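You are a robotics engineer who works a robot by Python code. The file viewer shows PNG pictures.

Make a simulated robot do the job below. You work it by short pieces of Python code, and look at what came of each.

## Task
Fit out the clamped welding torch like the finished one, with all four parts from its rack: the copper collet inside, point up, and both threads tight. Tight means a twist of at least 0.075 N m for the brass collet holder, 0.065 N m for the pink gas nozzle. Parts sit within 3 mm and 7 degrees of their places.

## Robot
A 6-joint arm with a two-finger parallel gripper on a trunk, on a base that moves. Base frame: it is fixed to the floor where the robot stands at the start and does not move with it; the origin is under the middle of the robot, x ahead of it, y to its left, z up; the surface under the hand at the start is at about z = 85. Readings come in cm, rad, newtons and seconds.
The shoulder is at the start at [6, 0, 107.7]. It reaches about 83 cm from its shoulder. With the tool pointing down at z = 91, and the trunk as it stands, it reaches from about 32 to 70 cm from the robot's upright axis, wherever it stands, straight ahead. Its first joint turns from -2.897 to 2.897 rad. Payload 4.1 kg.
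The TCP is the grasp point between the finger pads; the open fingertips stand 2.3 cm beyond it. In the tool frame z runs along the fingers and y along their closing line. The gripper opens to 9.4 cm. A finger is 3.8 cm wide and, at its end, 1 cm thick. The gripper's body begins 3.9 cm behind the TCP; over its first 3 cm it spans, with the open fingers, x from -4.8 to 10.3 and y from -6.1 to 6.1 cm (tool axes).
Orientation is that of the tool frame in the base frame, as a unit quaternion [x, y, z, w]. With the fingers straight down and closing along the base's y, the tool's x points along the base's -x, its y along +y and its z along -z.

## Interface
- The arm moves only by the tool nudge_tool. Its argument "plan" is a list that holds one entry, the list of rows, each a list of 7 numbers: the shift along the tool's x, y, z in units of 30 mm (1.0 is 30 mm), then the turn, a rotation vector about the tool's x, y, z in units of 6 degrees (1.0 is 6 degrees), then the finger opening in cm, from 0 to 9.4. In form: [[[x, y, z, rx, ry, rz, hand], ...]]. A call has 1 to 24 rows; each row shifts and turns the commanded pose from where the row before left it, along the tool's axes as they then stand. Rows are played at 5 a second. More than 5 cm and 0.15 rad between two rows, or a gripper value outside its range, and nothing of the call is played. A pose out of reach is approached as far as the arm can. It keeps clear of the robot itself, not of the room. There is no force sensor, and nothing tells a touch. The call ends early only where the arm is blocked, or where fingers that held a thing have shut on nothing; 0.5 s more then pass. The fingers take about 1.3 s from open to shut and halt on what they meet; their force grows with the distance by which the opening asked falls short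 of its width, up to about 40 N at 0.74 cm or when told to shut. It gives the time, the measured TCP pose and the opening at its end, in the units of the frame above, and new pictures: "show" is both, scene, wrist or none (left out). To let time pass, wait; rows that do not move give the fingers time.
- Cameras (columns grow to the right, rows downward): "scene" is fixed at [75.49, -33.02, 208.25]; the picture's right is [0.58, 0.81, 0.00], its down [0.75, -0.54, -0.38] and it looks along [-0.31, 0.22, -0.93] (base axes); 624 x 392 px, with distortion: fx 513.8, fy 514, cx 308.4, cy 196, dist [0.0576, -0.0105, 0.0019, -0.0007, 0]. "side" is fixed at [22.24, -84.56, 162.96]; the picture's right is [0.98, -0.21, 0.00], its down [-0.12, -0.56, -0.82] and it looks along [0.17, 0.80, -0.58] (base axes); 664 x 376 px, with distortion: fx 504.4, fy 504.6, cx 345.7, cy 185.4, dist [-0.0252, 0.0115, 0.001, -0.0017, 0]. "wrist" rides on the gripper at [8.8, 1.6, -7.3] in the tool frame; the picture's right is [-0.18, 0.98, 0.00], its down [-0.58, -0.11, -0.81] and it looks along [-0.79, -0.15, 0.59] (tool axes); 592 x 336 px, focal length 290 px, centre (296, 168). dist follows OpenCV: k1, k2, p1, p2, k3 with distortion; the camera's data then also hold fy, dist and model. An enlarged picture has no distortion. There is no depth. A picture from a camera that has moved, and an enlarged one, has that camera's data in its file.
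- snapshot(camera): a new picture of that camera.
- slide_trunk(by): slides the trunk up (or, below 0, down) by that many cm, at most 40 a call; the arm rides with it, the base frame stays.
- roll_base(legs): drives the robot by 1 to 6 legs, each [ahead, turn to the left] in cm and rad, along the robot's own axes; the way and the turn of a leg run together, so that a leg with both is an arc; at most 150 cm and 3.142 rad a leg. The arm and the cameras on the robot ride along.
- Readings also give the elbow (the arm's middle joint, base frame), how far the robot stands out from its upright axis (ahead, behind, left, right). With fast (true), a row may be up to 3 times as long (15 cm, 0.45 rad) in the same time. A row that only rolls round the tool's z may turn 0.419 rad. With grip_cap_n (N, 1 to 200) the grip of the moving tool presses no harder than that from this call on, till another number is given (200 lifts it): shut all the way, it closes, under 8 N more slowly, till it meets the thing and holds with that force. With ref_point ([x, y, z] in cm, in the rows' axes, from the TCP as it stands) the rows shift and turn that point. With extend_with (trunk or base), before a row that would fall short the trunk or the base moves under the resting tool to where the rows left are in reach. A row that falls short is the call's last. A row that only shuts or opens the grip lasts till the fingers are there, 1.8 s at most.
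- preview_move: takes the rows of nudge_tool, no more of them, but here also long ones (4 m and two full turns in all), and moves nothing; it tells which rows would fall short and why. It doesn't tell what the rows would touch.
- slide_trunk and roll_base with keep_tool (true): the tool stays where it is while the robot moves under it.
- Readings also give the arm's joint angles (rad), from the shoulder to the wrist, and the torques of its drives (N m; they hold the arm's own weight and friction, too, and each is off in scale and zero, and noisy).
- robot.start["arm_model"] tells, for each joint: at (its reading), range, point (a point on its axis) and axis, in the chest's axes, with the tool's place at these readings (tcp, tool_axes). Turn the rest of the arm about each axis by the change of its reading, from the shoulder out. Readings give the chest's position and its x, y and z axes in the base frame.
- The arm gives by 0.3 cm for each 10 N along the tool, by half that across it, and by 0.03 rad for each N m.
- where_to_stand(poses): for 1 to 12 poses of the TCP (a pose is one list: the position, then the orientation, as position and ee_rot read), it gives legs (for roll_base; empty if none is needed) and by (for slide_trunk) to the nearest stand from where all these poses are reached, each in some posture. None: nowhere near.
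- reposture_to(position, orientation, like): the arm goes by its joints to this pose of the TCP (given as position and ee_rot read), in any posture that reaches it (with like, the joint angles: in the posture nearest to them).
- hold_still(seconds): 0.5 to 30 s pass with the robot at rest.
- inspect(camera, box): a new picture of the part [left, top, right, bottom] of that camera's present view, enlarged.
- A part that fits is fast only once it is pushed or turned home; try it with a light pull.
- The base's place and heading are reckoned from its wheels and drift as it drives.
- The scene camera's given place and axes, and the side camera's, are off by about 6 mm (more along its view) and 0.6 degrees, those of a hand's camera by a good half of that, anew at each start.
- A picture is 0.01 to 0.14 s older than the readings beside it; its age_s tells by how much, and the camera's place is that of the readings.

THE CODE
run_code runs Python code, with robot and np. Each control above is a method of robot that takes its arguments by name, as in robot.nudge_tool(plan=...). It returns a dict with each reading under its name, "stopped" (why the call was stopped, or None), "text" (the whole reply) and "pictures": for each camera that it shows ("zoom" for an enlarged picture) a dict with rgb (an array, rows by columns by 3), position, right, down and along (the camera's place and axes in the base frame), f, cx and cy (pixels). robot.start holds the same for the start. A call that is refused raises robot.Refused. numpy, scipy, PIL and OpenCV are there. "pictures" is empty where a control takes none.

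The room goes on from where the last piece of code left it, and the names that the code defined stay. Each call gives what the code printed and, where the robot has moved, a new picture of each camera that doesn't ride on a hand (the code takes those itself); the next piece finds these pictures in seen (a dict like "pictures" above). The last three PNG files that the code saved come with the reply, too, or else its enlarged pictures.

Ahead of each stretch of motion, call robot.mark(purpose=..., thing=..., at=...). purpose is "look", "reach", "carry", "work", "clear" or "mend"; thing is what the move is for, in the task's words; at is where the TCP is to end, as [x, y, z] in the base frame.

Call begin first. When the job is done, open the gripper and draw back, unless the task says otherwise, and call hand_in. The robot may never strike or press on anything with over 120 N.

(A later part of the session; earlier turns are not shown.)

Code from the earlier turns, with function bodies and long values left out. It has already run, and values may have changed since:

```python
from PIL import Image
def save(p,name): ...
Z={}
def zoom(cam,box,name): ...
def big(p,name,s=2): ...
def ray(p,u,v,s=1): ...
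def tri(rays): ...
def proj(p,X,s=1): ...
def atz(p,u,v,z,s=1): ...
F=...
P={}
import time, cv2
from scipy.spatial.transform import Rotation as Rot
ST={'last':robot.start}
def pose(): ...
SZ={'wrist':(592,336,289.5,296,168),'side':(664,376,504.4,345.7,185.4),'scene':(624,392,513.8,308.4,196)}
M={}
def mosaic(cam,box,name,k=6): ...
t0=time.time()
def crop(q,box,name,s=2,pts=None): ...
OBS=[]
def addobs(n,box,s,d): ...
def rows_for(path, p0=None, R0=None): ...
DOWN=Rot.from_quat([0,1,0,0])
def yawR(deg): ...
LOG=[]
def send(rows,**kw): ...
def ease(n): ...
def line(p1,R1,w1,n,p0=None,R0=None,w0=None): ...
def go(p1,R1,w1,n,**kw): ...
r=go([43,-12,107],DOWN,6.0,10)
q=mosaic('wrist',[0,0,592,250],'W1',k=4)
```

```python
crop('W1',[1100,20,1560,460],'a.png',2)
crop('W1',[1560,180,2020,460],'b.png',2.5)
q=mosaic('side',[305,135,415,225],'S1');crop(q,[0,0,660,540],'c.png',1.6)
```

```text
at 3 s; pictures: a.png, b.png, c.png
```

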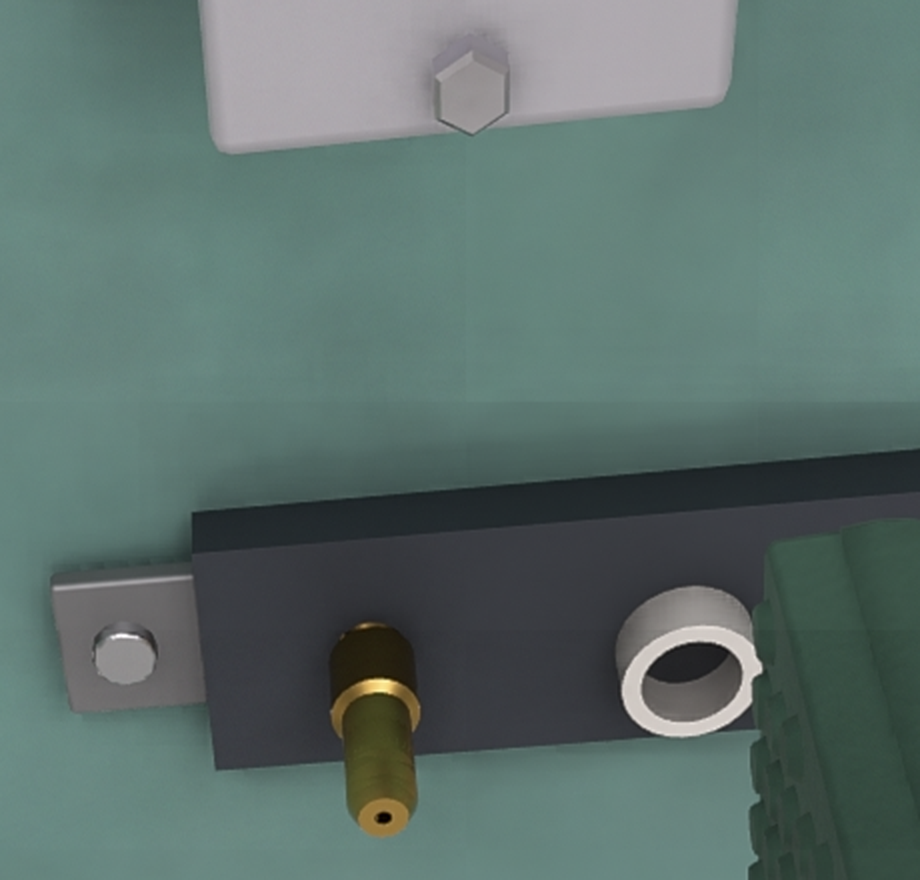

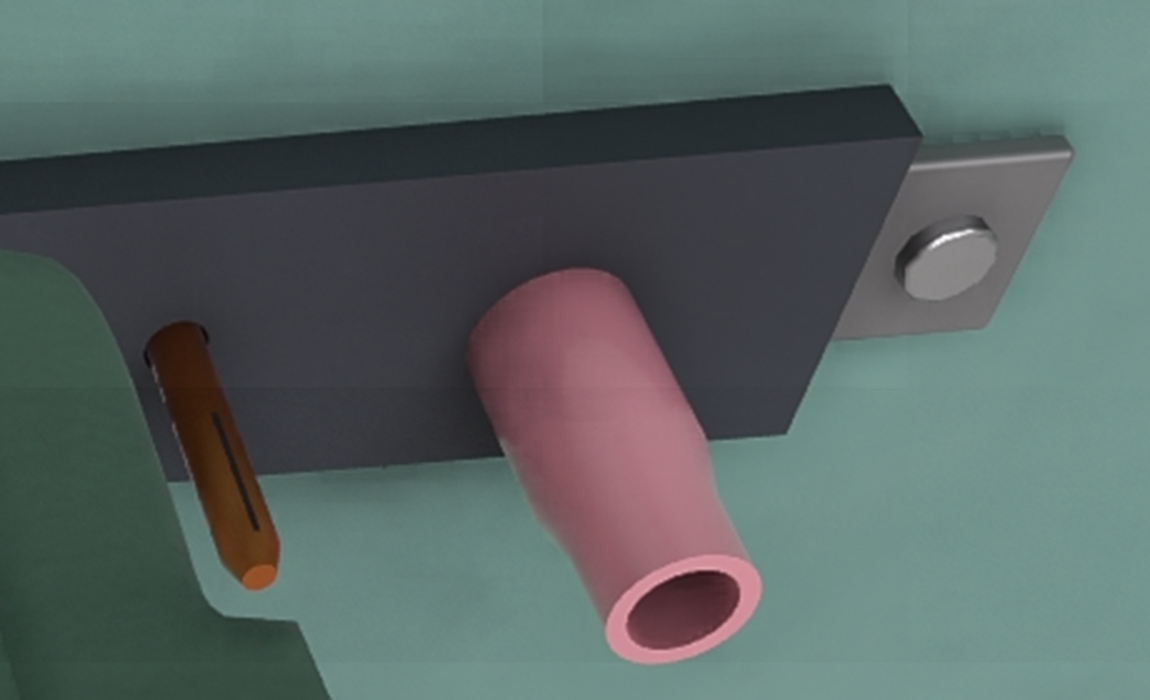

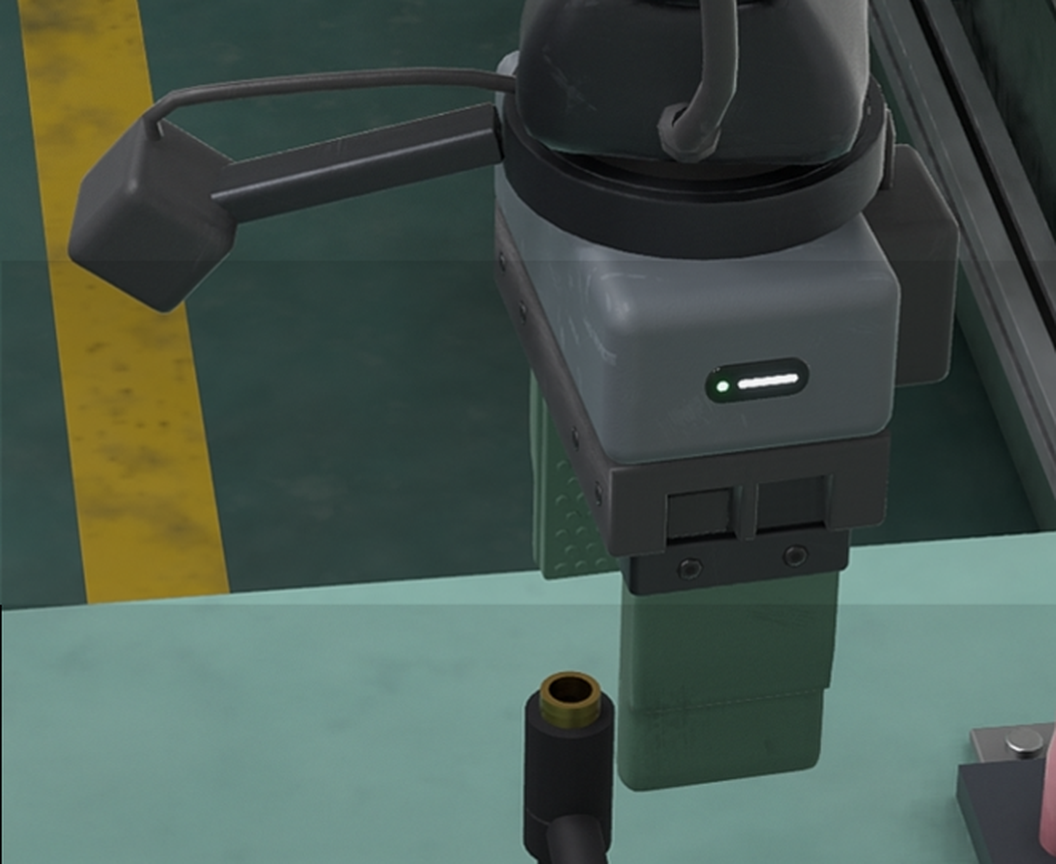

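```python
addobs('W1',[1100,20],2,{'clampb2':(472,99),'bolt1':(125,657),'rackA':(194,554),'rackB':(216,769),'hold_top':(384,817),'ring_top':(691,681)})
addobs('W1',[1560,180],2.5,{'col_top':(259,577),'col_base':(176,346),'noz_top':(683,609),'rackC':(922,135),'rackD':(787,433),'bolt2':(950,265)})
Z['s0g']['cam']='side';M['s0g']=Z['s0g'];M['s0g'].update(tcp=M['W0']['tcp'],R=M['W0']['R'],width=9.39)
addobs('s0g',[0,0],2,{'T_scrP':(558,333),'T_scrM':(748,309)})
addobs('S1',[0,0],1.6,{'T_scrP':(690,568),'T_scrM':(795,555),'T_led':(722,386)})
def camR(p): return np.stack([p['right'],p['down'],p['along']],1)
for n in ['W0','W1']:
    q=M[n];print(q['R'].inv().apply(q['position']-q['tcp']),'\n',repr((q['R'].inv().as_matrix()@camR(q)).round(4).tolist()), camR(q).tolist())
def gam(name,g=0.6):
    im=np.array(Image.open(name)).astype(float)/255;Image.fromarray((im**g*255).astype(np.uint8)).save(name)
crop('W1',[620,360,1040,920],'a.png',2);gam('a.png')
crop('W1',[1420,260,1840,860],'b.png',2);gam('b.png')
```

```text
[ 8.773  1.492 -7.4  ] 
 [[-0.1821, -0.5801, -0.7939], [0.9833, -0.1071, -0.1472], [0.0003, -0.8075, 0.5899]] [[0.1841, 0.5799, 0.7936], [0.9829, -0.1083, -0.1488], [-0.0003, 0.8075, -0.5899]]
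[ 8.771  1.58  -7.356] 
 [[-0.1836, -0.5815, -0.7926], [0.9829, -0.1098, -0.1471], [-0.0014, -0.806, 0.5917]] [[0.1875, 0.5827, 0.7908], [0.9822, -0.1105, -0.1515], [-0.0009, 0.8051, -0.593]]
at 3 s; pictures: a.png, b.png
```

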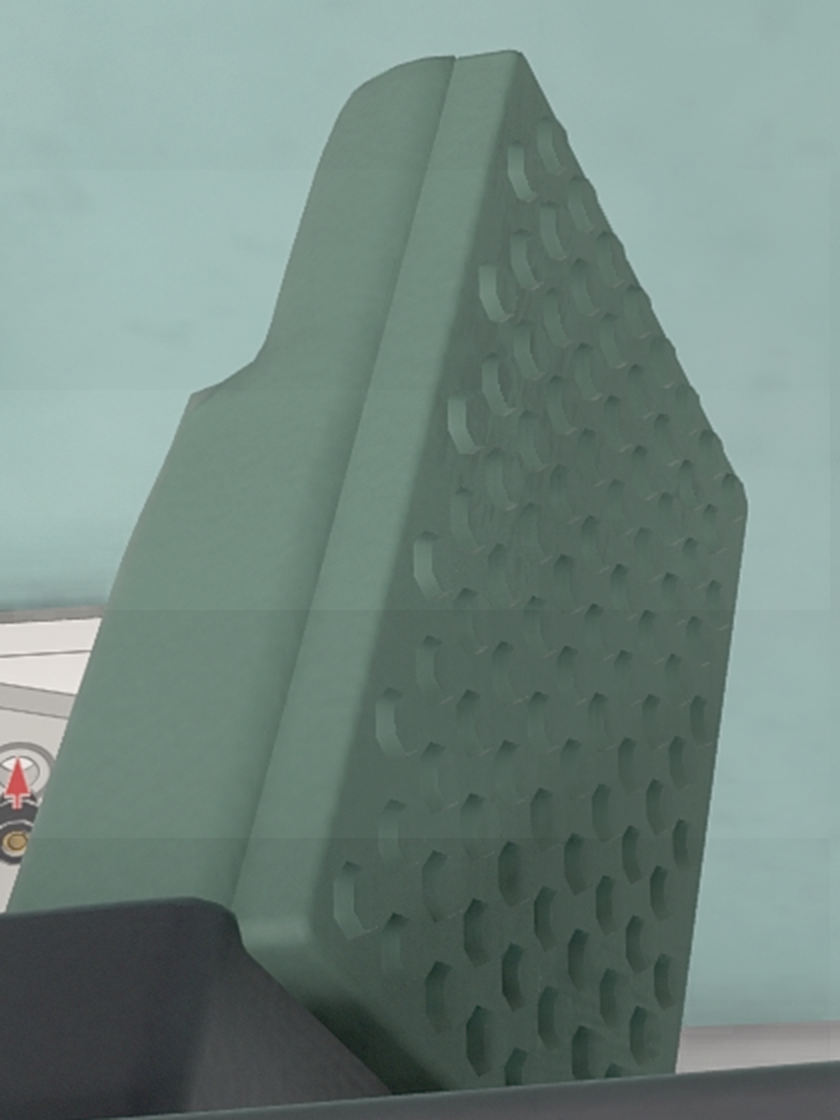

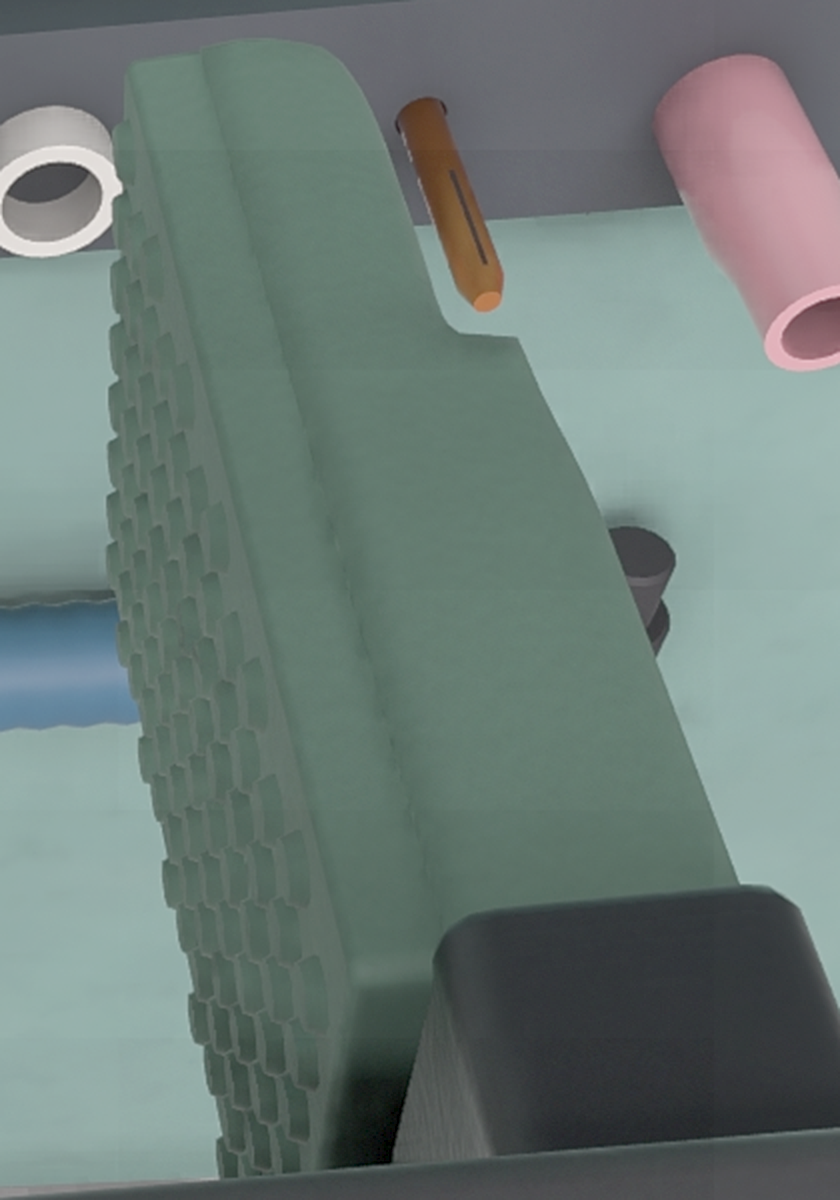

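```python
AM=robot.start['arm_model']
def fk(qj,chest=(0,0,107.7)):
    T=np.eye(4)
    for a,pt,ax,qq in zip(AM['at'],AM['point'],AM['axis'],qj):
        ax=np.array(ax,float)
        if np.linalg.norm(ax)<0.5: continue
        R=Rot.from_rotvec(ax/np.linalg.norm(ax)*(qq-a)).as_matrix();S=np.eye(4);S[:3,:3]=R;S[:3,3]=np.array(pt)-R@np.array(pt);T=T@S
    p=T[:3,:3]@np.array(AM['tcp'])+T[:3,3]+np.array(chest)
    return p,Rot.from_matrix(T[:3,:3]@np.array(AM['tool_axes']).T)
def cmp(n):
    q=M[n];p,R=fk(q['joints'])
    print(n,'fk-tcp',p-q['tcp'],'cam in fk',R.inv().apply(q['position']-p),(R.inv()*Rot.from_matrix(camR(q))).as_rotvec().round(4).tolist(),'cam in tcp',q['R'].inv().apply(q['position']-q['tcp']),(q['R'].inv()*Rot.from_matrix(camR(q))).as_rotvec().round(4).tolist())
cmp('W0');cmp('W1')
crop('W0',[460,380,900,940],'a.png',2);gam('a.png')
crop('W0',[1600,230,2060,850],'b.png',2);gam('b.png')
crop('W0',[440,900,2000,1140],'c.png',1);gam('c.png')
```

```text
W0 fk-tcp [-0.003 -0.033  0.189] cam in fk [ 8.769  1.545 -7.208] [-0.6788, -0.8186, 1.6103] cam in tcp [ 8.773  1.492 -7.4  ] [-0.6794, -0.8173, 1.6087]
W1 fk-tcp [ 0.068 -0.065  0.153] cam in fk [ 8.841  1.67  -7.194] [-0.6781, -0.8172, 1.6127] cam in tcp [ 8.771  1.58  -7.356] [-0.6788, -0.8149, 1.6115]
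at 3 s; pictures: a.png, b.png, c.png
```

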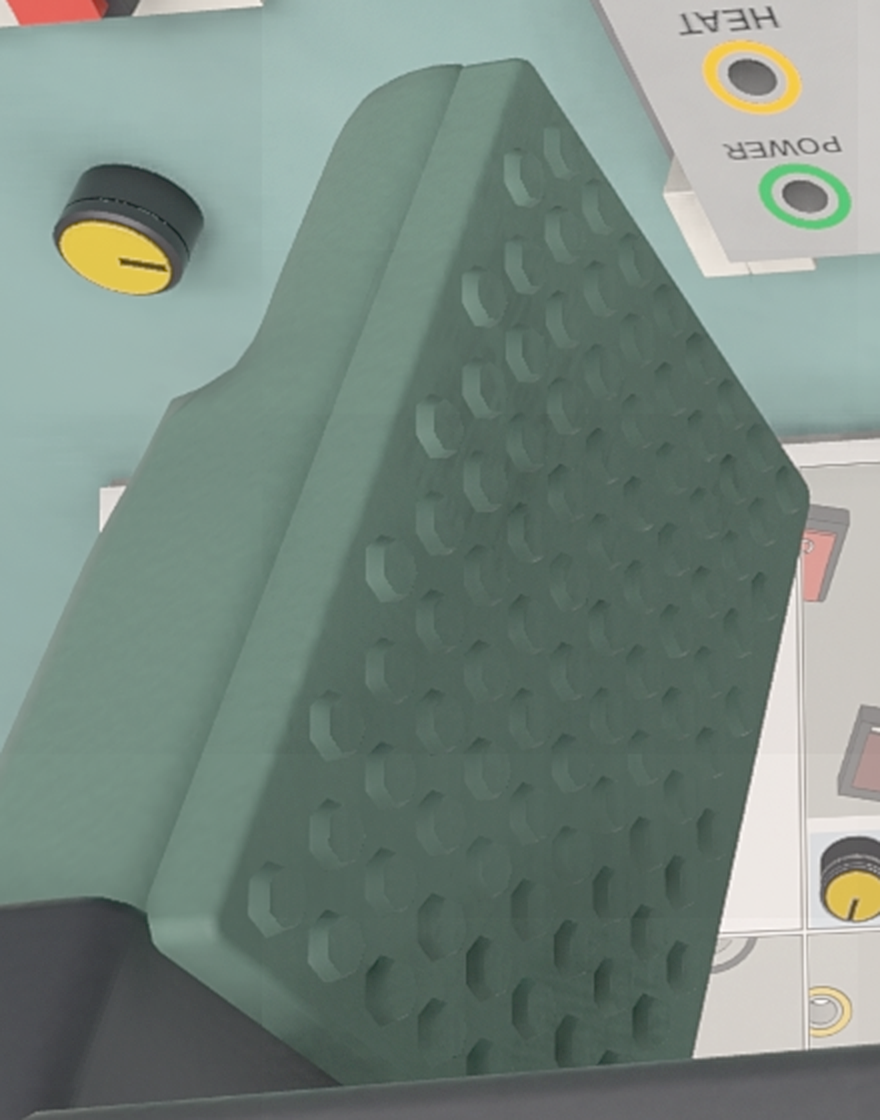

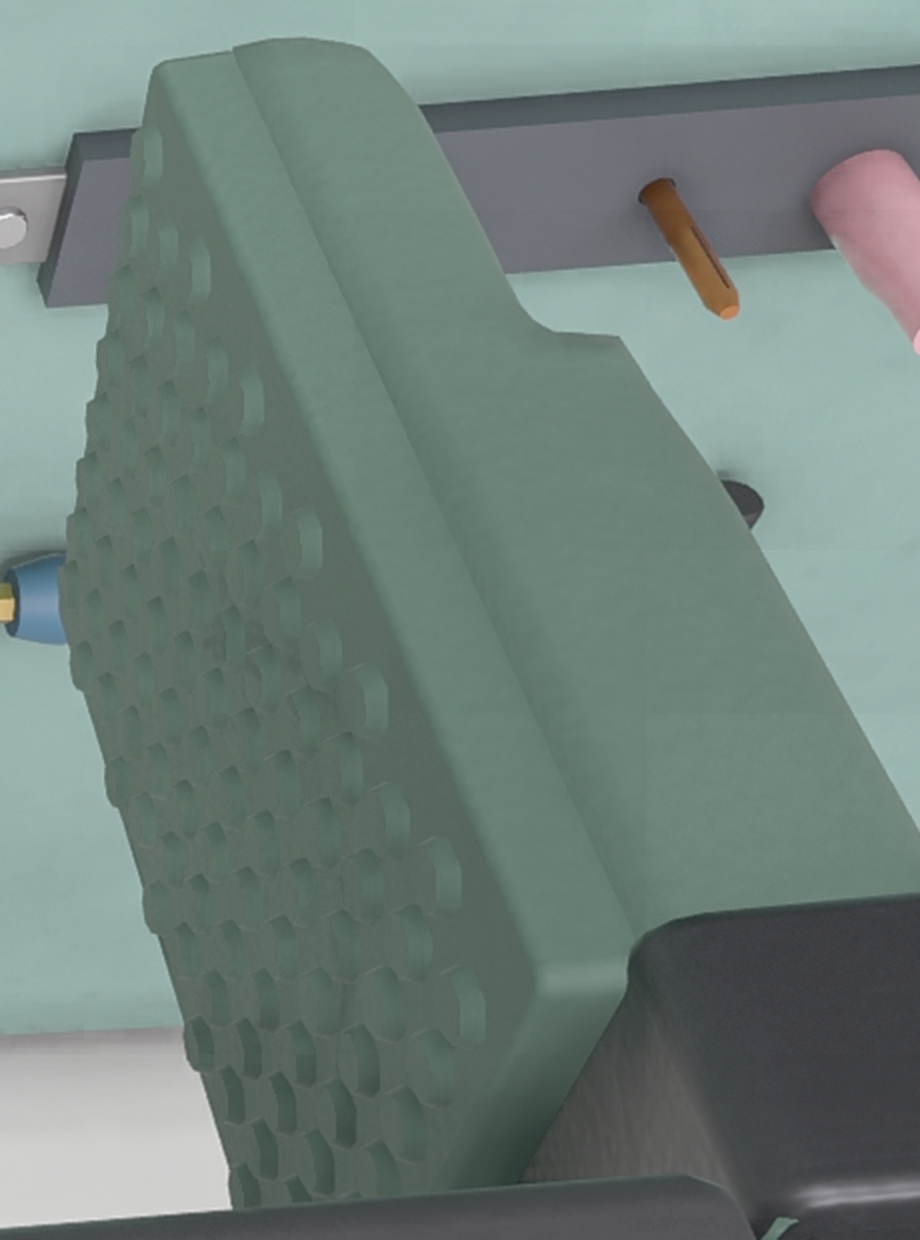

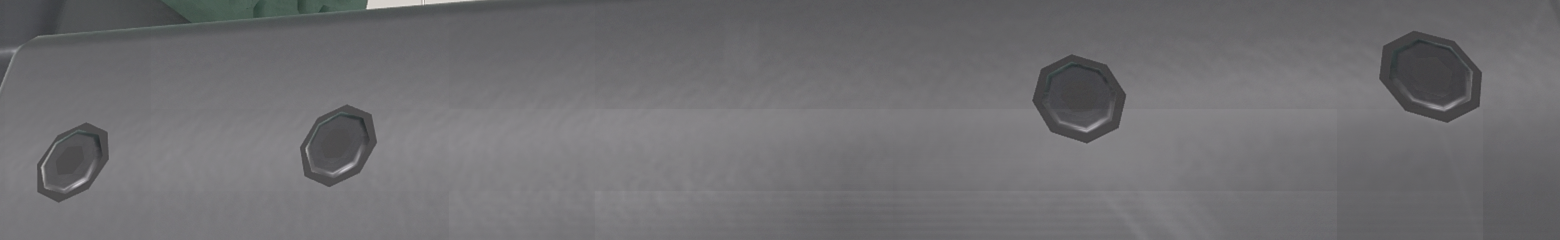

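```python
from scipy.optimize import least_squares
addobs('W0',[460,380],2,{'T_ntL':(525,58),'T_ftL':(812,490),'T_nrL':(211,943)})
addobs('W0',[1600,230],2,{'T_ntR':(155,63),'T_nrR':(537,985),'rackA':(82,160),'rackB':(49,307)})
addobs('W1',[620,360],2,{'T_ntL':(519,48),'T_ftL':(749,498),'T_nrL':(308,940)})
addobs('W1',[1420,260],2,{'T_ntR':(127,63),'T_nrR':(351,975)})
addobs('W0',[440,900],1,{'T_b1L':(73,162),'T_b2L':(339,146),'T_b2R':(1079,99),'T_b1R':(1431,77)})
TP0=dict(a=1.85,b=0.05,c=2.3,d=-2.3,e=2.4,g1=4.2,g2=2.4,h=-4.6,sa=1.0,sb=1.5,sc=-2.6,lx=0.5,ly=-5,lz=-6.5)
TPS=dict(a=0.1,b=0.1,c=0.03,d=1,e=1,g1=2,g2=2,h=2,sa=1,sb=0.5,sc=0.5,lx=2,ly=1,lz=1)
def toolpt(k,w,t):
    s=-1 if k[-1]=='L' else 1
    if k[2:4]=='nt': return [t['a'],s*(w/2+t['b']),t['c']]
    if k[2:4]=='ft': return [-t['a'],s*(w/2+t['b']),t['c']]
    if k[2:4]=='nr': return [t['a'],s*(w/2+t['b']),t['d']]
    if k[2:4]=='b1': return [t['e'],s*t['g1'],t['h']]
    if k[2:4]=='b2': return [t['e'],s*t['g2'],t['h']]
    if k=='T_scrP': return [t['sa'],-(w/2+t['sb']),t['sc']]
    if k=='T_scrM': return [-t['sa'],-(w/2+t['sb']),t['sc']]
    if k=='T_led': return [t['lx'],t['ly'],t['lz']]
CW0=np.array([8.8,1.6,-7.3]);RW0=Rot.from_rotvec([-0.6785,-0.817,1.611])
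STOP={'W0':'W0','s0g':'W0','W1':'W1','S1':'W1'}
CAL={}
def bundle(verbose=True):
    feats=sorted({k for n,k,u,v in OBS if not k.startswith('T_')})
    feats=[k for k in feats if sum(1 for o in OBS if o[1]==k)>1]
    stops=sorted(set(STOP.values()));tk=list(TP0)
    for k in feats:
        if k not in P: P[k]=tri([ray(M[n],u,v) for n,kk,u,v in OBS if kk==k])[0]
    x0=np.concatenate([np.zeros(18),[TP0[k] for k in tk],np.zeros(7*len(stops)),np.concatenate([P[k] for k in feats])])
    fix={c:(np.array(M[n]['position']),Rot.from_matrix(camR(M[n]))) for c,n in(('side','s1'),('scene','c1'))}
    def unpack(x):
        C={'wrist':(CW0+x[0:3],RW0*Rot.from_rotvec(x[3:6])),'side':(fix['side'][0]+x[6:9],fix['side'][1]*Rot.from_rotvec(x[9:12])),'scene':(fix['scene'][0]+x[12:15],fix['scene'][1]*Rot.from_rotvec(x[15:18]))}
        i=18;t=dict(zip(tk,x[i:i+len(tk)]));i+=len(tk);S={}
        for s in stops:
            S[s]=(M[s]['tcp']+x[i:i+3],M[s]['R']*Rot.from_rotvec(x[i+3:i+6]),M[s]['width']+x[i+6]);i+=7
        X=dict(zip(feats,x[i:].reshape(-1,3)));return C,t,S,X
    use=[o for o in OBS if o[1] in feats or o[1].startswith('T_')]
    def res(x,raw=False):
        C,t,S,X=unpack(x);out=[];cams={}
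        for n in {o[0] for o in use}:
            c,R=C[M[n]['cam']]
            if M[n]['cam']=='wrist':
                p,Rt,w=S[STOP[n]];c=p+Rt.apply(c);R=Rt*R
            cams[n]=(c,R.as_matrix())
        for n,k,u,v in use:
            q=M[n];c,R=cams[n]
            if k.startswith('T_'):
                p,Rt,w=S[STOP[n]];Y=p+Rt.apply(toolpt(k,w,t))
            else: Y=X[k]
            d=R.T@(Y-c);sg=1 if raw else (2.0 if k.startswith('T_') and q['cam']=='wrist' else 0.7 if q['cam']=='wrist' else 0.5)
            out+=[(q['cx']+q['f']*d[0]/d[2]-u)/sg,(q['cy']+q['f']*d[1]/d[2]-v)/sg]
        if raw: return np.array(out).reshape(-1,2)
        pr=np.concatenate([[0.3]*3,[0.005]*3,[0.7]*3,[0.01]*3,[0.7]*3,[0.01]*3,[TPS[k] for k in tk],([0.05]*3+[0.002]*3+[0.03])*len(stops)])
        return np.concatenate([out,(x-x0)[:len(pr)]/pr])
    s=least_squares(res,x0,loss='soft_l1',f_scale=2,x_scale='jac')
    C,t,S,X=unpack(s.x);CAL.update(C=C,t=t,S=S);P.update(X)
    sd=np.sqrt(np.diag(np.linalg.inv(s.jac.T@s.jac)))
    if verbose:
        print('cost',s.cost,'wrist',s.x[:6],sd[:6],'\nside',s.x[6:12],'scene',s.x[12:18]);print({k:round(v,3) for k,v in t.items()})
        for i,st in enumerate(stops): print(st,s.x[18+len(tk)+7*i:][:7])
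        for k,e in zip(feats,sd[-3*len(feats):].reshape(-1,3)): print(k,X[k],e)
        for o,e in zip(use,res(s.x,True)):
            if np.linalg.norm(e)>1.8: print('  res',o[:2],e)
bundle()
```

```text
cost 22.755274530897488 wrist [ 0.153 -0.081  0.228  0.    -0.003 -0.   ] [0.074 0.025 0.086 0.002 0.002 0.001] 
side [ 0.017 -0.465 -0.207 -0.002 -0.002  0.002] scene [ 0.518  0.059  0.683  0.002  0.006 -0.003]
{'a': np.float64(1.849), 'b': np.float64(0.069), 'c': np.float64(2.302), 'd': np.float64(-2.823), 'e': np.float64(2.612), 'g1': np.float64(3.937), 'g2': np.float64(2.158), 'h': np.float64(-4.788), 'sa': np.float64(0.993), 'sb': np.float64(1.794), 'sc': np.float64(-3.431), 'lx': np.float64(0.472), 'ly': np.float64(-4.522), 'lz': np.float64(-7.204)}
W0 [-0.003  0.028 -0.019  0.     0.001 -0.001  0.011]
W1 [ 0.    -0.026  0.017  0.    -0.001  0.    -0.01 ]
bolt1 [ 55.934 -15.5    85.645] [0.133 0.08  0.146]
bolt2 [57.893  6.694 85.702] [0.153 0.119 0.169]
clampb1 [41.663 -9.543 92.204] [0.106 0.067 0.129]
clampb2 [45.246 -9.838 92.205] [0.108 0.064 0.127]
col_base [57.146 -1.905 86.014] [0.143 0.097 0.157]
col_top [57.155 -1.907 89.984] [0.137 0.091 0.143]
head_top [44.376  0.746 94.041] [0.115 0.085 0.133]
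hold_top [ 56.259 -11.823  89.587] [0.129 0.078 0.136]
noz_top [57.778  2.295 90.695] [0.141 0.1   0.145]
rackA [ 54.084 -14.116  85.977] [0.13  0.078 0.145]
rackB [ 58.024 -14.466  86.011] [0.137 0.083 0.147]
rackC [55.824  5.682 86.015] [0.147 0.114 0.166]
ring_top [56.933 -7.28  86.9  ] [0.137 0.086 0.148]
  res ('W0', 'T_nrL') [ 1.658 -3.601]
  res ('W0', 'T_nrR') [1.177 1.647]
  res ('W1', 'T_nrR') [0.284 2.669]
at 3 s; pictures: none, as the robot has not moved
```

```python
acc=0
for i in range(6):
    p=robot.inspect(camera='scene',box=[328,194,358,213])['pictures']['zoom'];acc=acc+p['rgb'].astype(float)/6
Image.fromarray((np.clip(acc/120,0,1)**0.55*255).astype(np.uint8)).save('b.png')
r=go([57.1,-1.9,95.0],DOWN,2.8,9)
q=mosaic('wrist',[0,0,592,230],'W2',k=4);STOP['W2']='W2'
Image.fromarray(q['rgb']).resize((1184,460),Image.LANCZOS).save('a.png')
q=mosaic('side',[365,165,475,280],'S2');STOP['S2']='W2';crop(q,[0,0,660,690],'c.png',1.5);cmp('W2')
```

```text
t 5.5 pos [56.84, -1.56, 95.14] rot [-0.002, 1.0, 0.0, 0.002] w 2.69 stop None
  q [0.031, 0.653, 0.0, 1.567, 0.0, 0.922, -0.035] tau [-0.81, -16.28, -0.03, -5.85, 0.01, 0.11, -0.05] chest [0.02, -0.04, 107.63]
W2 fk-tcp [ 0.001 -0.015 -0.01 ] cam in fk [ 8.847  1.561 -7.207] [-0.6784, -0.816, 1.6122] cam in tcp [ 8.815  1.545 -7.235] [-0.6747, -0.8128, 1.6131]
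at 6 s; pictures: scene, side, b.png, a.png, c.png
```

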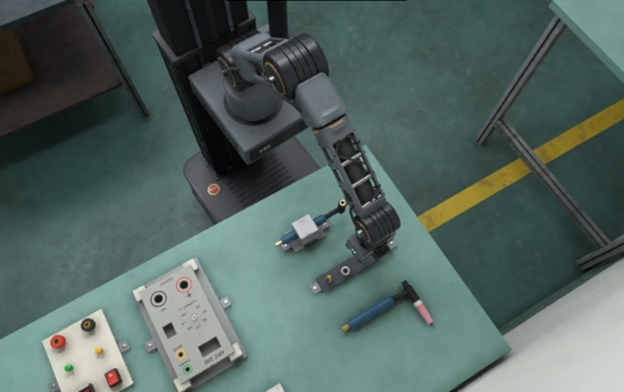

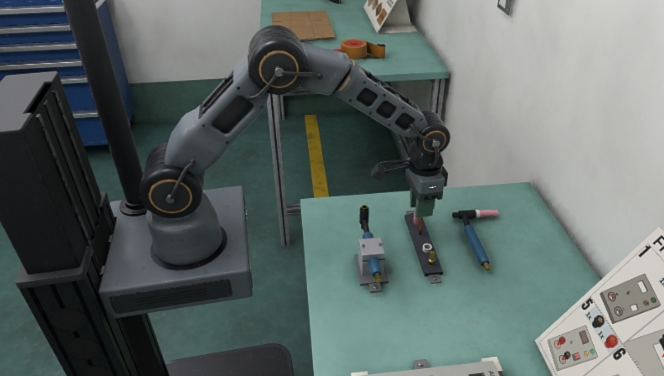

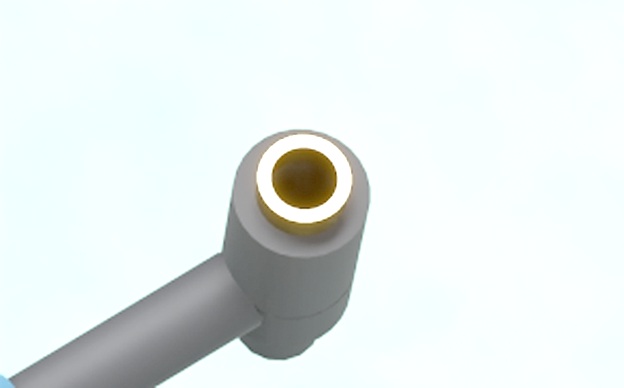

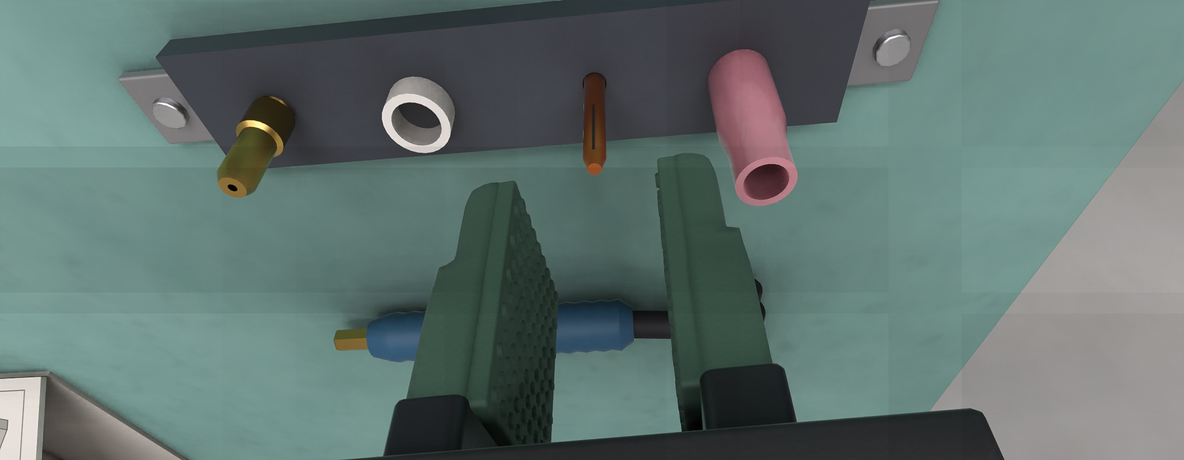

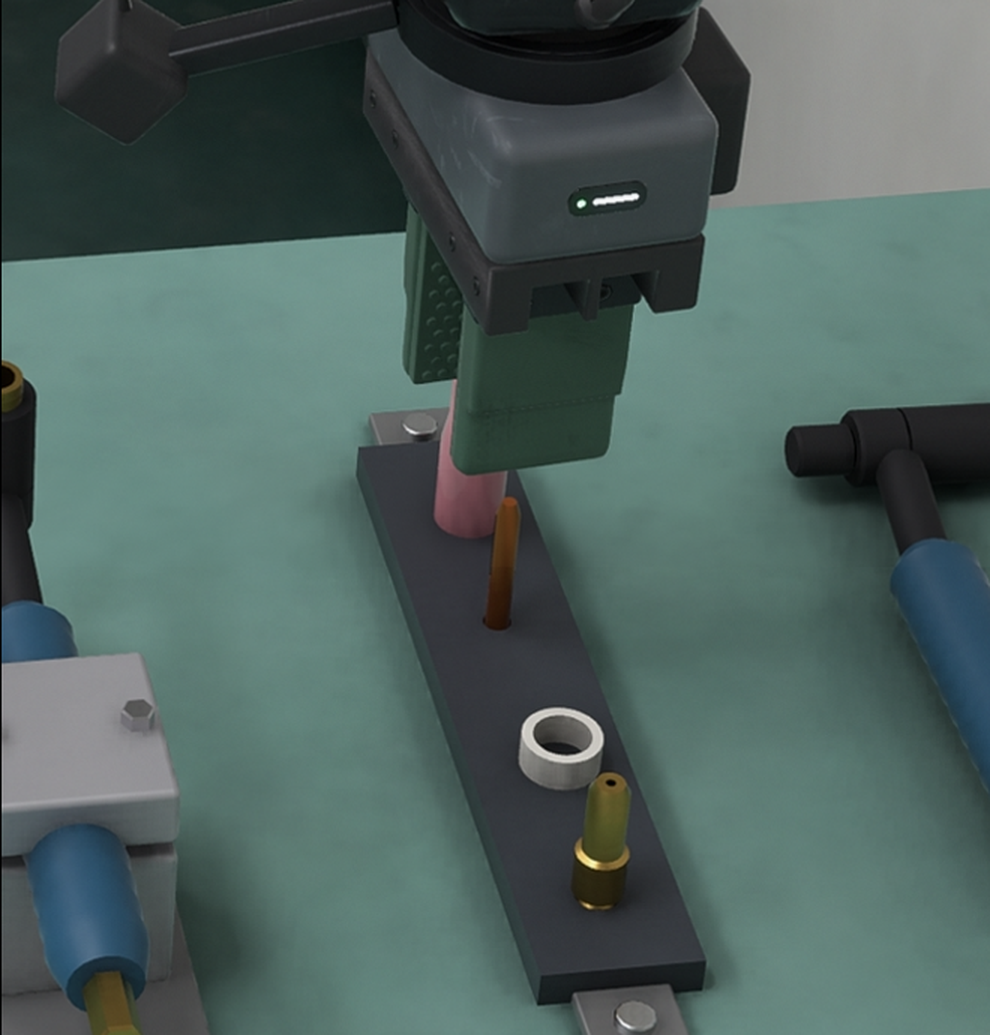

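```python
crop('W2',[220,60,620,410],'a.png',3)
crop('W2',[740,120,1340,400],'b.png',2.2)
crop('W2',[1400,40,1880,430],'c.png',2.5)
def apply_rows(p,R,rows):
    for r_ in rows:
        p=p+R.apply(np.array(r_[:3])*3);R=R*Rot.from_rotvec(np.array(r_[3:6])*np.radians(6))
    return p,R
p,R=np.array([29.2,-29.02,120.67]),DOWN
for n,tg,nn in(('W0',[43,-12,107],10),('W1',[57.1,-1.9,95.0],9)):
    p,R=apply_rows(p,R,rows_for(line(tg,DOWN,1,nn,M[n]['tcp'],M[n]['R']),M[n]['tcp'],M[n]['R']));print(p,R.as_quat().round(4).tolist())
ST['cmd']=(p,R)
for n in ['W0','W1','W2']:
    q=M[n];Rt=Rot.from_matrix(camR(q))*RW0.inv();print(n,q['position']-Rt.apply(CW0),Rt.as_quat().round(4).tolist(),fk(q['joints'])[0],fk(q['joints'])[1].as_quat().round(4).tolist())
```

```text
[ 42.966 -11.972 107.   ] [-0.001, 1.0, 0.0, 0.0]
[56.979 -1.744 94.988] [-0.003, 1.0, 0.001, 0.001]
W0 [ 29.236 -29.115 120.779] [0.0, 1.0, -0.0004, 0.0004] [ 29.197 -29.053 120.859] [-0.0, 1.0, 0.0001, -0.0001]
W1 [ 43.072 -12.025 107.104] [0.0018, 1.0, -0.0003, -0.0015] [ 43.118 -12.085 107.213] [0.001, 1.0, -0.0005, -0.0014]
W2 [56.788 -1.612 95.029] [-0.0017, 1.0, 0.0005, -0.0005] [56.841 -1.575 95.13 ] [-0.002, 1.0, -0.0, -0.0002]
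at 6 s; pictures: a.png, b.png, c.png
```

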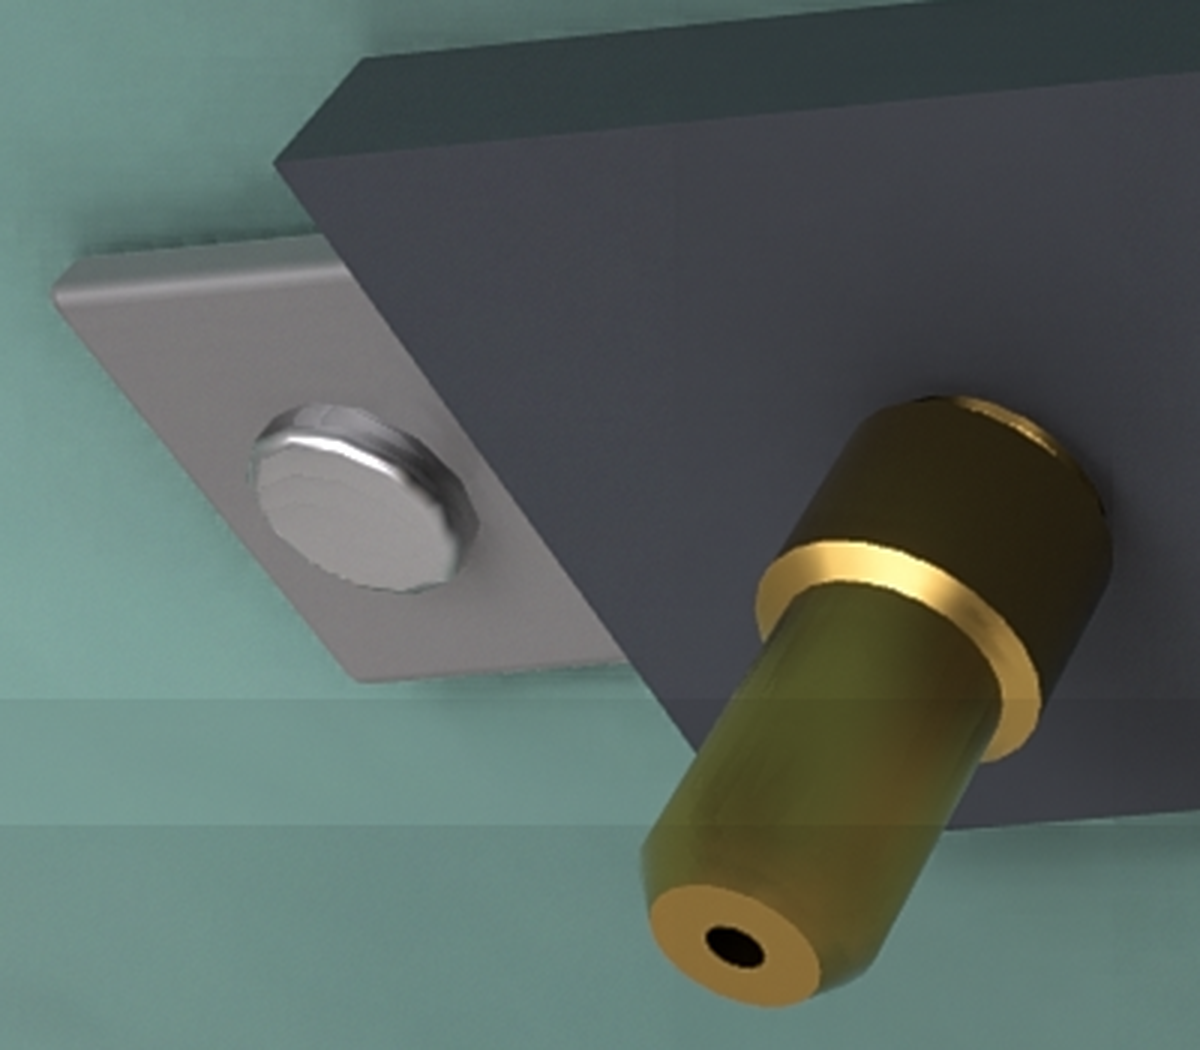

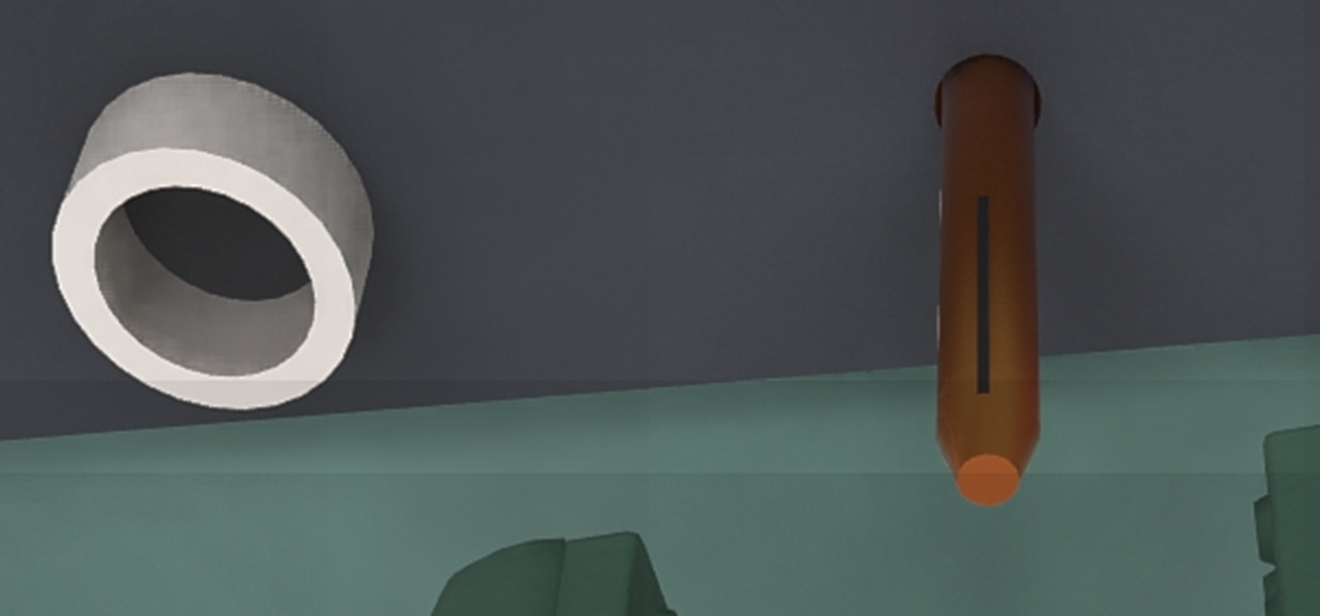

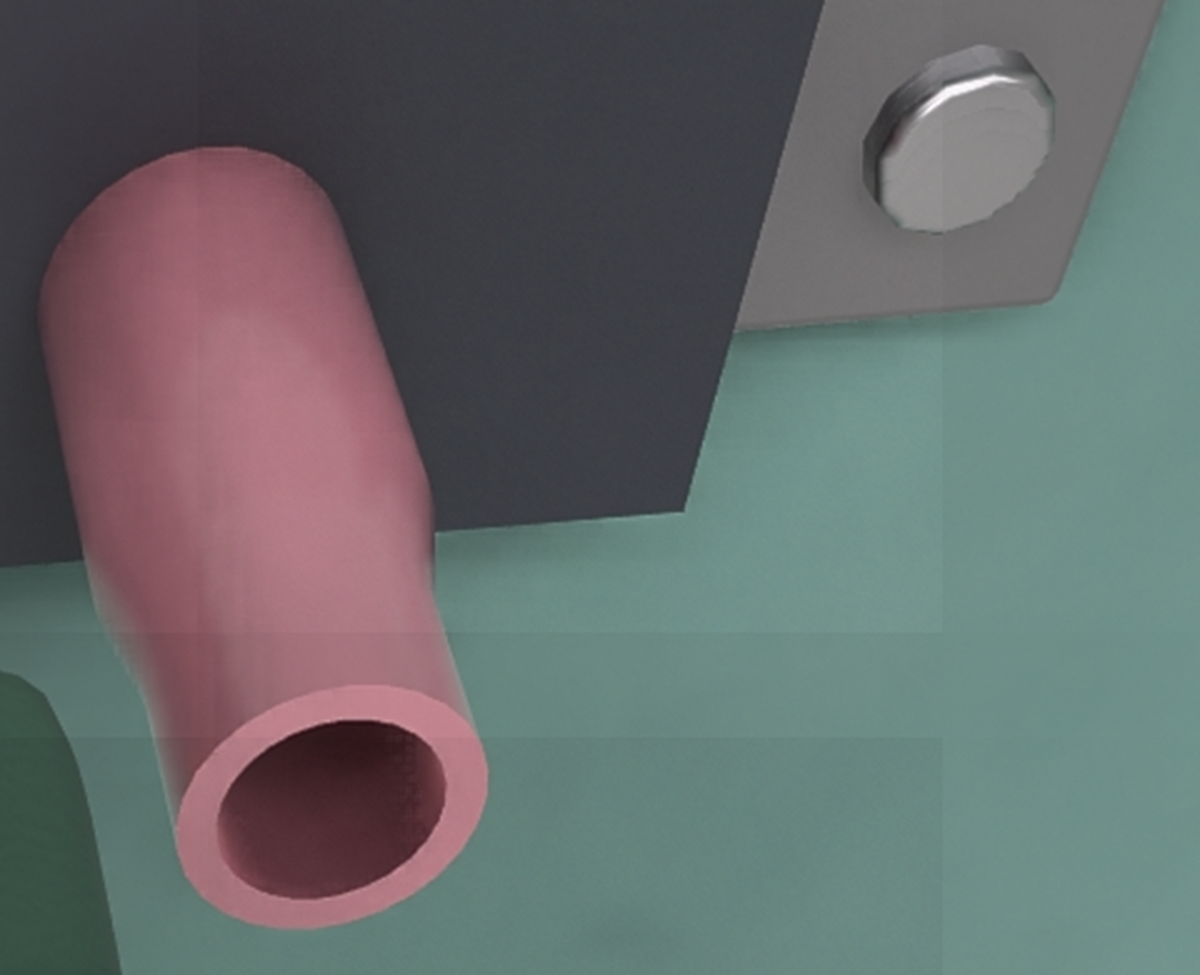

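```python
addobs('W2',[220,60],3,{'rackA':(274,163),'bolt1':(357,515),'hold_top':(735,946)})
addobs('W2',[740,120],2.2,{'ring_top':(205,283),'col_top':(988,480),'col_base':(988,103),'T_ntL':(637,530),'T_ntR':(1264,433)})
addobs('W2',[1400,40],2.5,{'noz_top':(331,812),'rackD':(685,511),'bolt2':(966,158)})
addobs('S2',[0,0],1.5,{'T_led':(581,203.5),'T_b1L':(475,286),'T_b2L':(452,241),'T_b2R':(395,138),'T_b1R':(373,98),'T_scrM':(604,291.5),'hold_top':(611,782.5),'col_top':(510,502),'ring_top':(562.5,735.5)})
bundle()
def calcam(n):
    q=dict(M[n]);c,R=CAL['C'][q['cam']]
    if q['cam']=='wrist':
        p,Rt,w=CAL['S'][STOP[n]] if STOP.get(n) in CAL['S'] else (q['tcp'],q['R'],0);c=p+Rt.apply(c);R=Rt*R
    R=R.as_matrix();q.update(position=c,right=R[:,0],down=R[:,1],along=R[:,2]);return q
def toolcam(n):
    q=dict(M[n]);c,R=CAL['C']['wrist'];R=R.as_matrix();q.update(position=c,right=R[:,0],down=R[:,1],along=R[:,2]);return q
def circ(q,box,s,pts,z):
    X=np.array([atz(q,box[0]+u/s,box[1]+v/s,z) for u,v in pts])[:,:2]
    A=np.c_[2*X,np.ones(len(X))];c=np.linalg.lstsq(A,(X**2).sum(1),rcond=None)[0];return c[:2],2*np.sqrt(c[2]+c[0]**2+c[1]**2)
q=calcam('W2')
print('ring OD',circ(q,[740,120],2.2,[(52,248),(168,148),(355,305),(240,409)],P['ring_top'][2]))
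print('ring ID',circ(q,[740,120],2.2,[(94,258),(180,187),(315,302),(230,376)],P['ring_top'][2]))
print('noz OD',circ(q,[1400,40],2.5,[(177,835),(365,685),(488,778),(300,929)],P['noz_top'][2]))
print('noz base',circ(q,[1400,40],2.5,[(40,305),(100,195),(220,146),(330,200)],P['rackA'][2]))
print('col hole',circ(q,[740,120],2.2,[(935,103),(988,54),(1042,103)],P['rackA'][2]))
print('col',np.linalg.norm(atz(q,740+937/2.2,120+425/2.2,89.5)-atz(q,740+1041/2.2,120+425/2.2,89.5)))
for z in(87.2,87.4,87.6): print('shoulder',z,circ(q,[220,60],3,[(756,600),(850,541),(980,590),(1041,700),(1000,760)],z))
print('hold dia',np.linalg.norm(atz(q,220+642/3,60+860/3,89.2)-atz(q,220+875/3,60+955/3,89.2)))
q=calcam('W0')
print('stub OD',circ(q,[1550,0],1.5,[(1025,213),(1092,163),(1111,180),(1045,231)],P['head_top'][2]),'ID',circ(q,[1550,0],1.5,[(1037,208),(1085,174),(1099,186),(1052,221)],P['head_top'][2]))
```

```text
cost 31.795884213218155 wrist [ 0.191 -0.091  0.191  0.    -0.002 -0.001] [0.049 0.015 0.061 0.002 0.001 0.001] 
side [-0.014 -0.54  -0.114 -0.002 -0.002  0.001] scene [ 0.322 -0.181  0.961  0.002  0.009 -0.005]
{'a': np.float64(1.86), 'b': np.float64(0.084), 'c': np.float64(2.303), 'd': np.float64(-2.842), 'e': np.float64(2.634), 'g1': np.float64(3.944), 'g2': np.float64(2.163), 'h': np.float64(-4.819), 'sa': np.float64(0.998), 'sb': np.float64(1.617), 'sc': np.float64(-3.337), 'lx': np.float64(0.563), 'ly': np.float64(-4.636), 'lz': np.float64(-7.328)}
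W0 [-0.009  0.018 -0.017 -0.    -0.    -0.001  0.014]
W1 [ 0.028  0.007  0.019 -0.001 -0.001 -0.    -0.015]
W2 [-0.02  -0.022 -0.005  0.001  0.001  0.001  0.003]
bolt1 [ 55.993 -15.416  85.619] [0.073 0.048 0.078]
bolt2 [57.936  6.856 85.667] [0.081 0.062 0.094]
clampb1 [41.661 -9.474 92.184] [0.061 0.044 0.076]
clampb2 [45.252 -9.774 92.201] [0.061 0.04  0.072]
col_base [57.176 -1.785 85.976] [0.075 0.05  0.084]
col_top [57.182 -1.791 89.96 ] [0.071 0.047 0.077]
head_top [44.365  0.845 94.022] [0.064 0.049 0.08 ]
hold_top [ 56.294 -11.739  89.58 ] [0.068 0.045 0.074]
noz_top [57.801  2.425 90.673] [0.074 0.051 0.079]
rackA [ 54.108 -14.045  85.973] [0.071 0.047 0.077]
rackB [ 58.072 -14.38   85.99 ] [0.074 0.049 0.081]
rackC [55.852  5.831 85.97 ] [0.079 0.06  0.092]
rackD [59.822  5.51  85.99 ] [0.126 0.078 0.152]
ring_top [56.972 -7.176 86.875] [0.072 0.047 0.078]
  res ('W0', 'T_nrL') [ 1.533 -4.118]
  res ('W0', 'T_nrR') [1.1   1.989]
  res ('W1', 'T_nrL') [-0.479 -2.099]
  res ('W1', 'T_nrR') [0.782 2.776]
ring OD (array([56.983, -7.178]), np.float64(2.0081268246295174))
ring ID (array([56.983, -7.177]), np.float64(1.4605594922898153))
noz OD (array([57.799,  2.425]), np.float64(1.5014799622671398))
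noz base (array([57.803,  2.424]), np.float64(1.780032872726342))
col hole (array([57.188, -1.786]), np.float64(0.725471182491225))
col 0.6186714954210774
shoulder 87.2 (array([ 56.404, -11.865]), np.float64(1.3099451236243973))
shoulder 87.4 (array([ 56.289, -11.709]), np.float64(1.2924996304737468))
shoulder 87.6 (array([ 56.175, -11.552]), np.float64(1.2750541373180933))
hold dia 0.9827408965906372
stub OD (array([44.392,  0.864]), np.float64(1.4017412025184395)) ID (array([44.396,  0.869]), np.float64(0.9930764433009023))
at 6 s; pictures: none, as the robot has not moved
```

```python
def play(path,**kw):
    rows=rows_for(path,*ST['cmd']);r=send(rows,**kw);ST['cmd']=(np.array(path[-1][0],float),path[-1][1]);ST['w']=path[-1][2]
    p,R=pose();pf,Rf=fk(r['joint angles'])
    print('  meas-cmd',p-ST['cmd'][0],(R*ST['cmd'][1].inv()).as_rotvec(),'fk-cmd',pf-ST['cmd'][0],(Rf*ST['cmd'][1].inv()).as_rotvec());return r
def go(p1,R1,w1,n,**kw):
    return play(line(p1,R1,w1,n,*ST['cmd']),**kw)
r=go([57.22,-1.83,90.85],DOWN,1.8,5)
q=mosaic('wrist',[150,0,440,230],'W3',k=4);cmp('W3')
q=toolcam('W3');crop(q,[0,0,1160,920],'a.png',1,pts=proj(q,[[0,0,z] for z in(0.89,2.3,4.87)]))
```

```text
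t 7.0 pos [57.17, -1.92, 91.03] rot [-0.002, 1.0, 0.0, 0.002] w 1.94 stop None
  q [0.037, 0.733, 0.0, 1.564, 0.0, 0.843, -0.04] tau [-0.44, -16.74, 0.05, -4.81, -0.03, 0.09, -0.02] chest [-0.0, -0.04, 107.63]
  meas-cmd [-0.05 -0.09  0.18] [-0.    -0.004  0.004] fk-cmd [-0.049 -0.063  0.281] [-0.    -0.002  0.003]
W3 fk-tcp [0.001 0.027 0.101] cam in fk [ 8.684  1.779 -7.193] [-0.6766, -0.8152, 1.611] cam in tcp [ 8.664  1.815 -7.315] [-0.6743, -0.814, 1.6123]
at 7 s; pictures: scene, side, a.png
```

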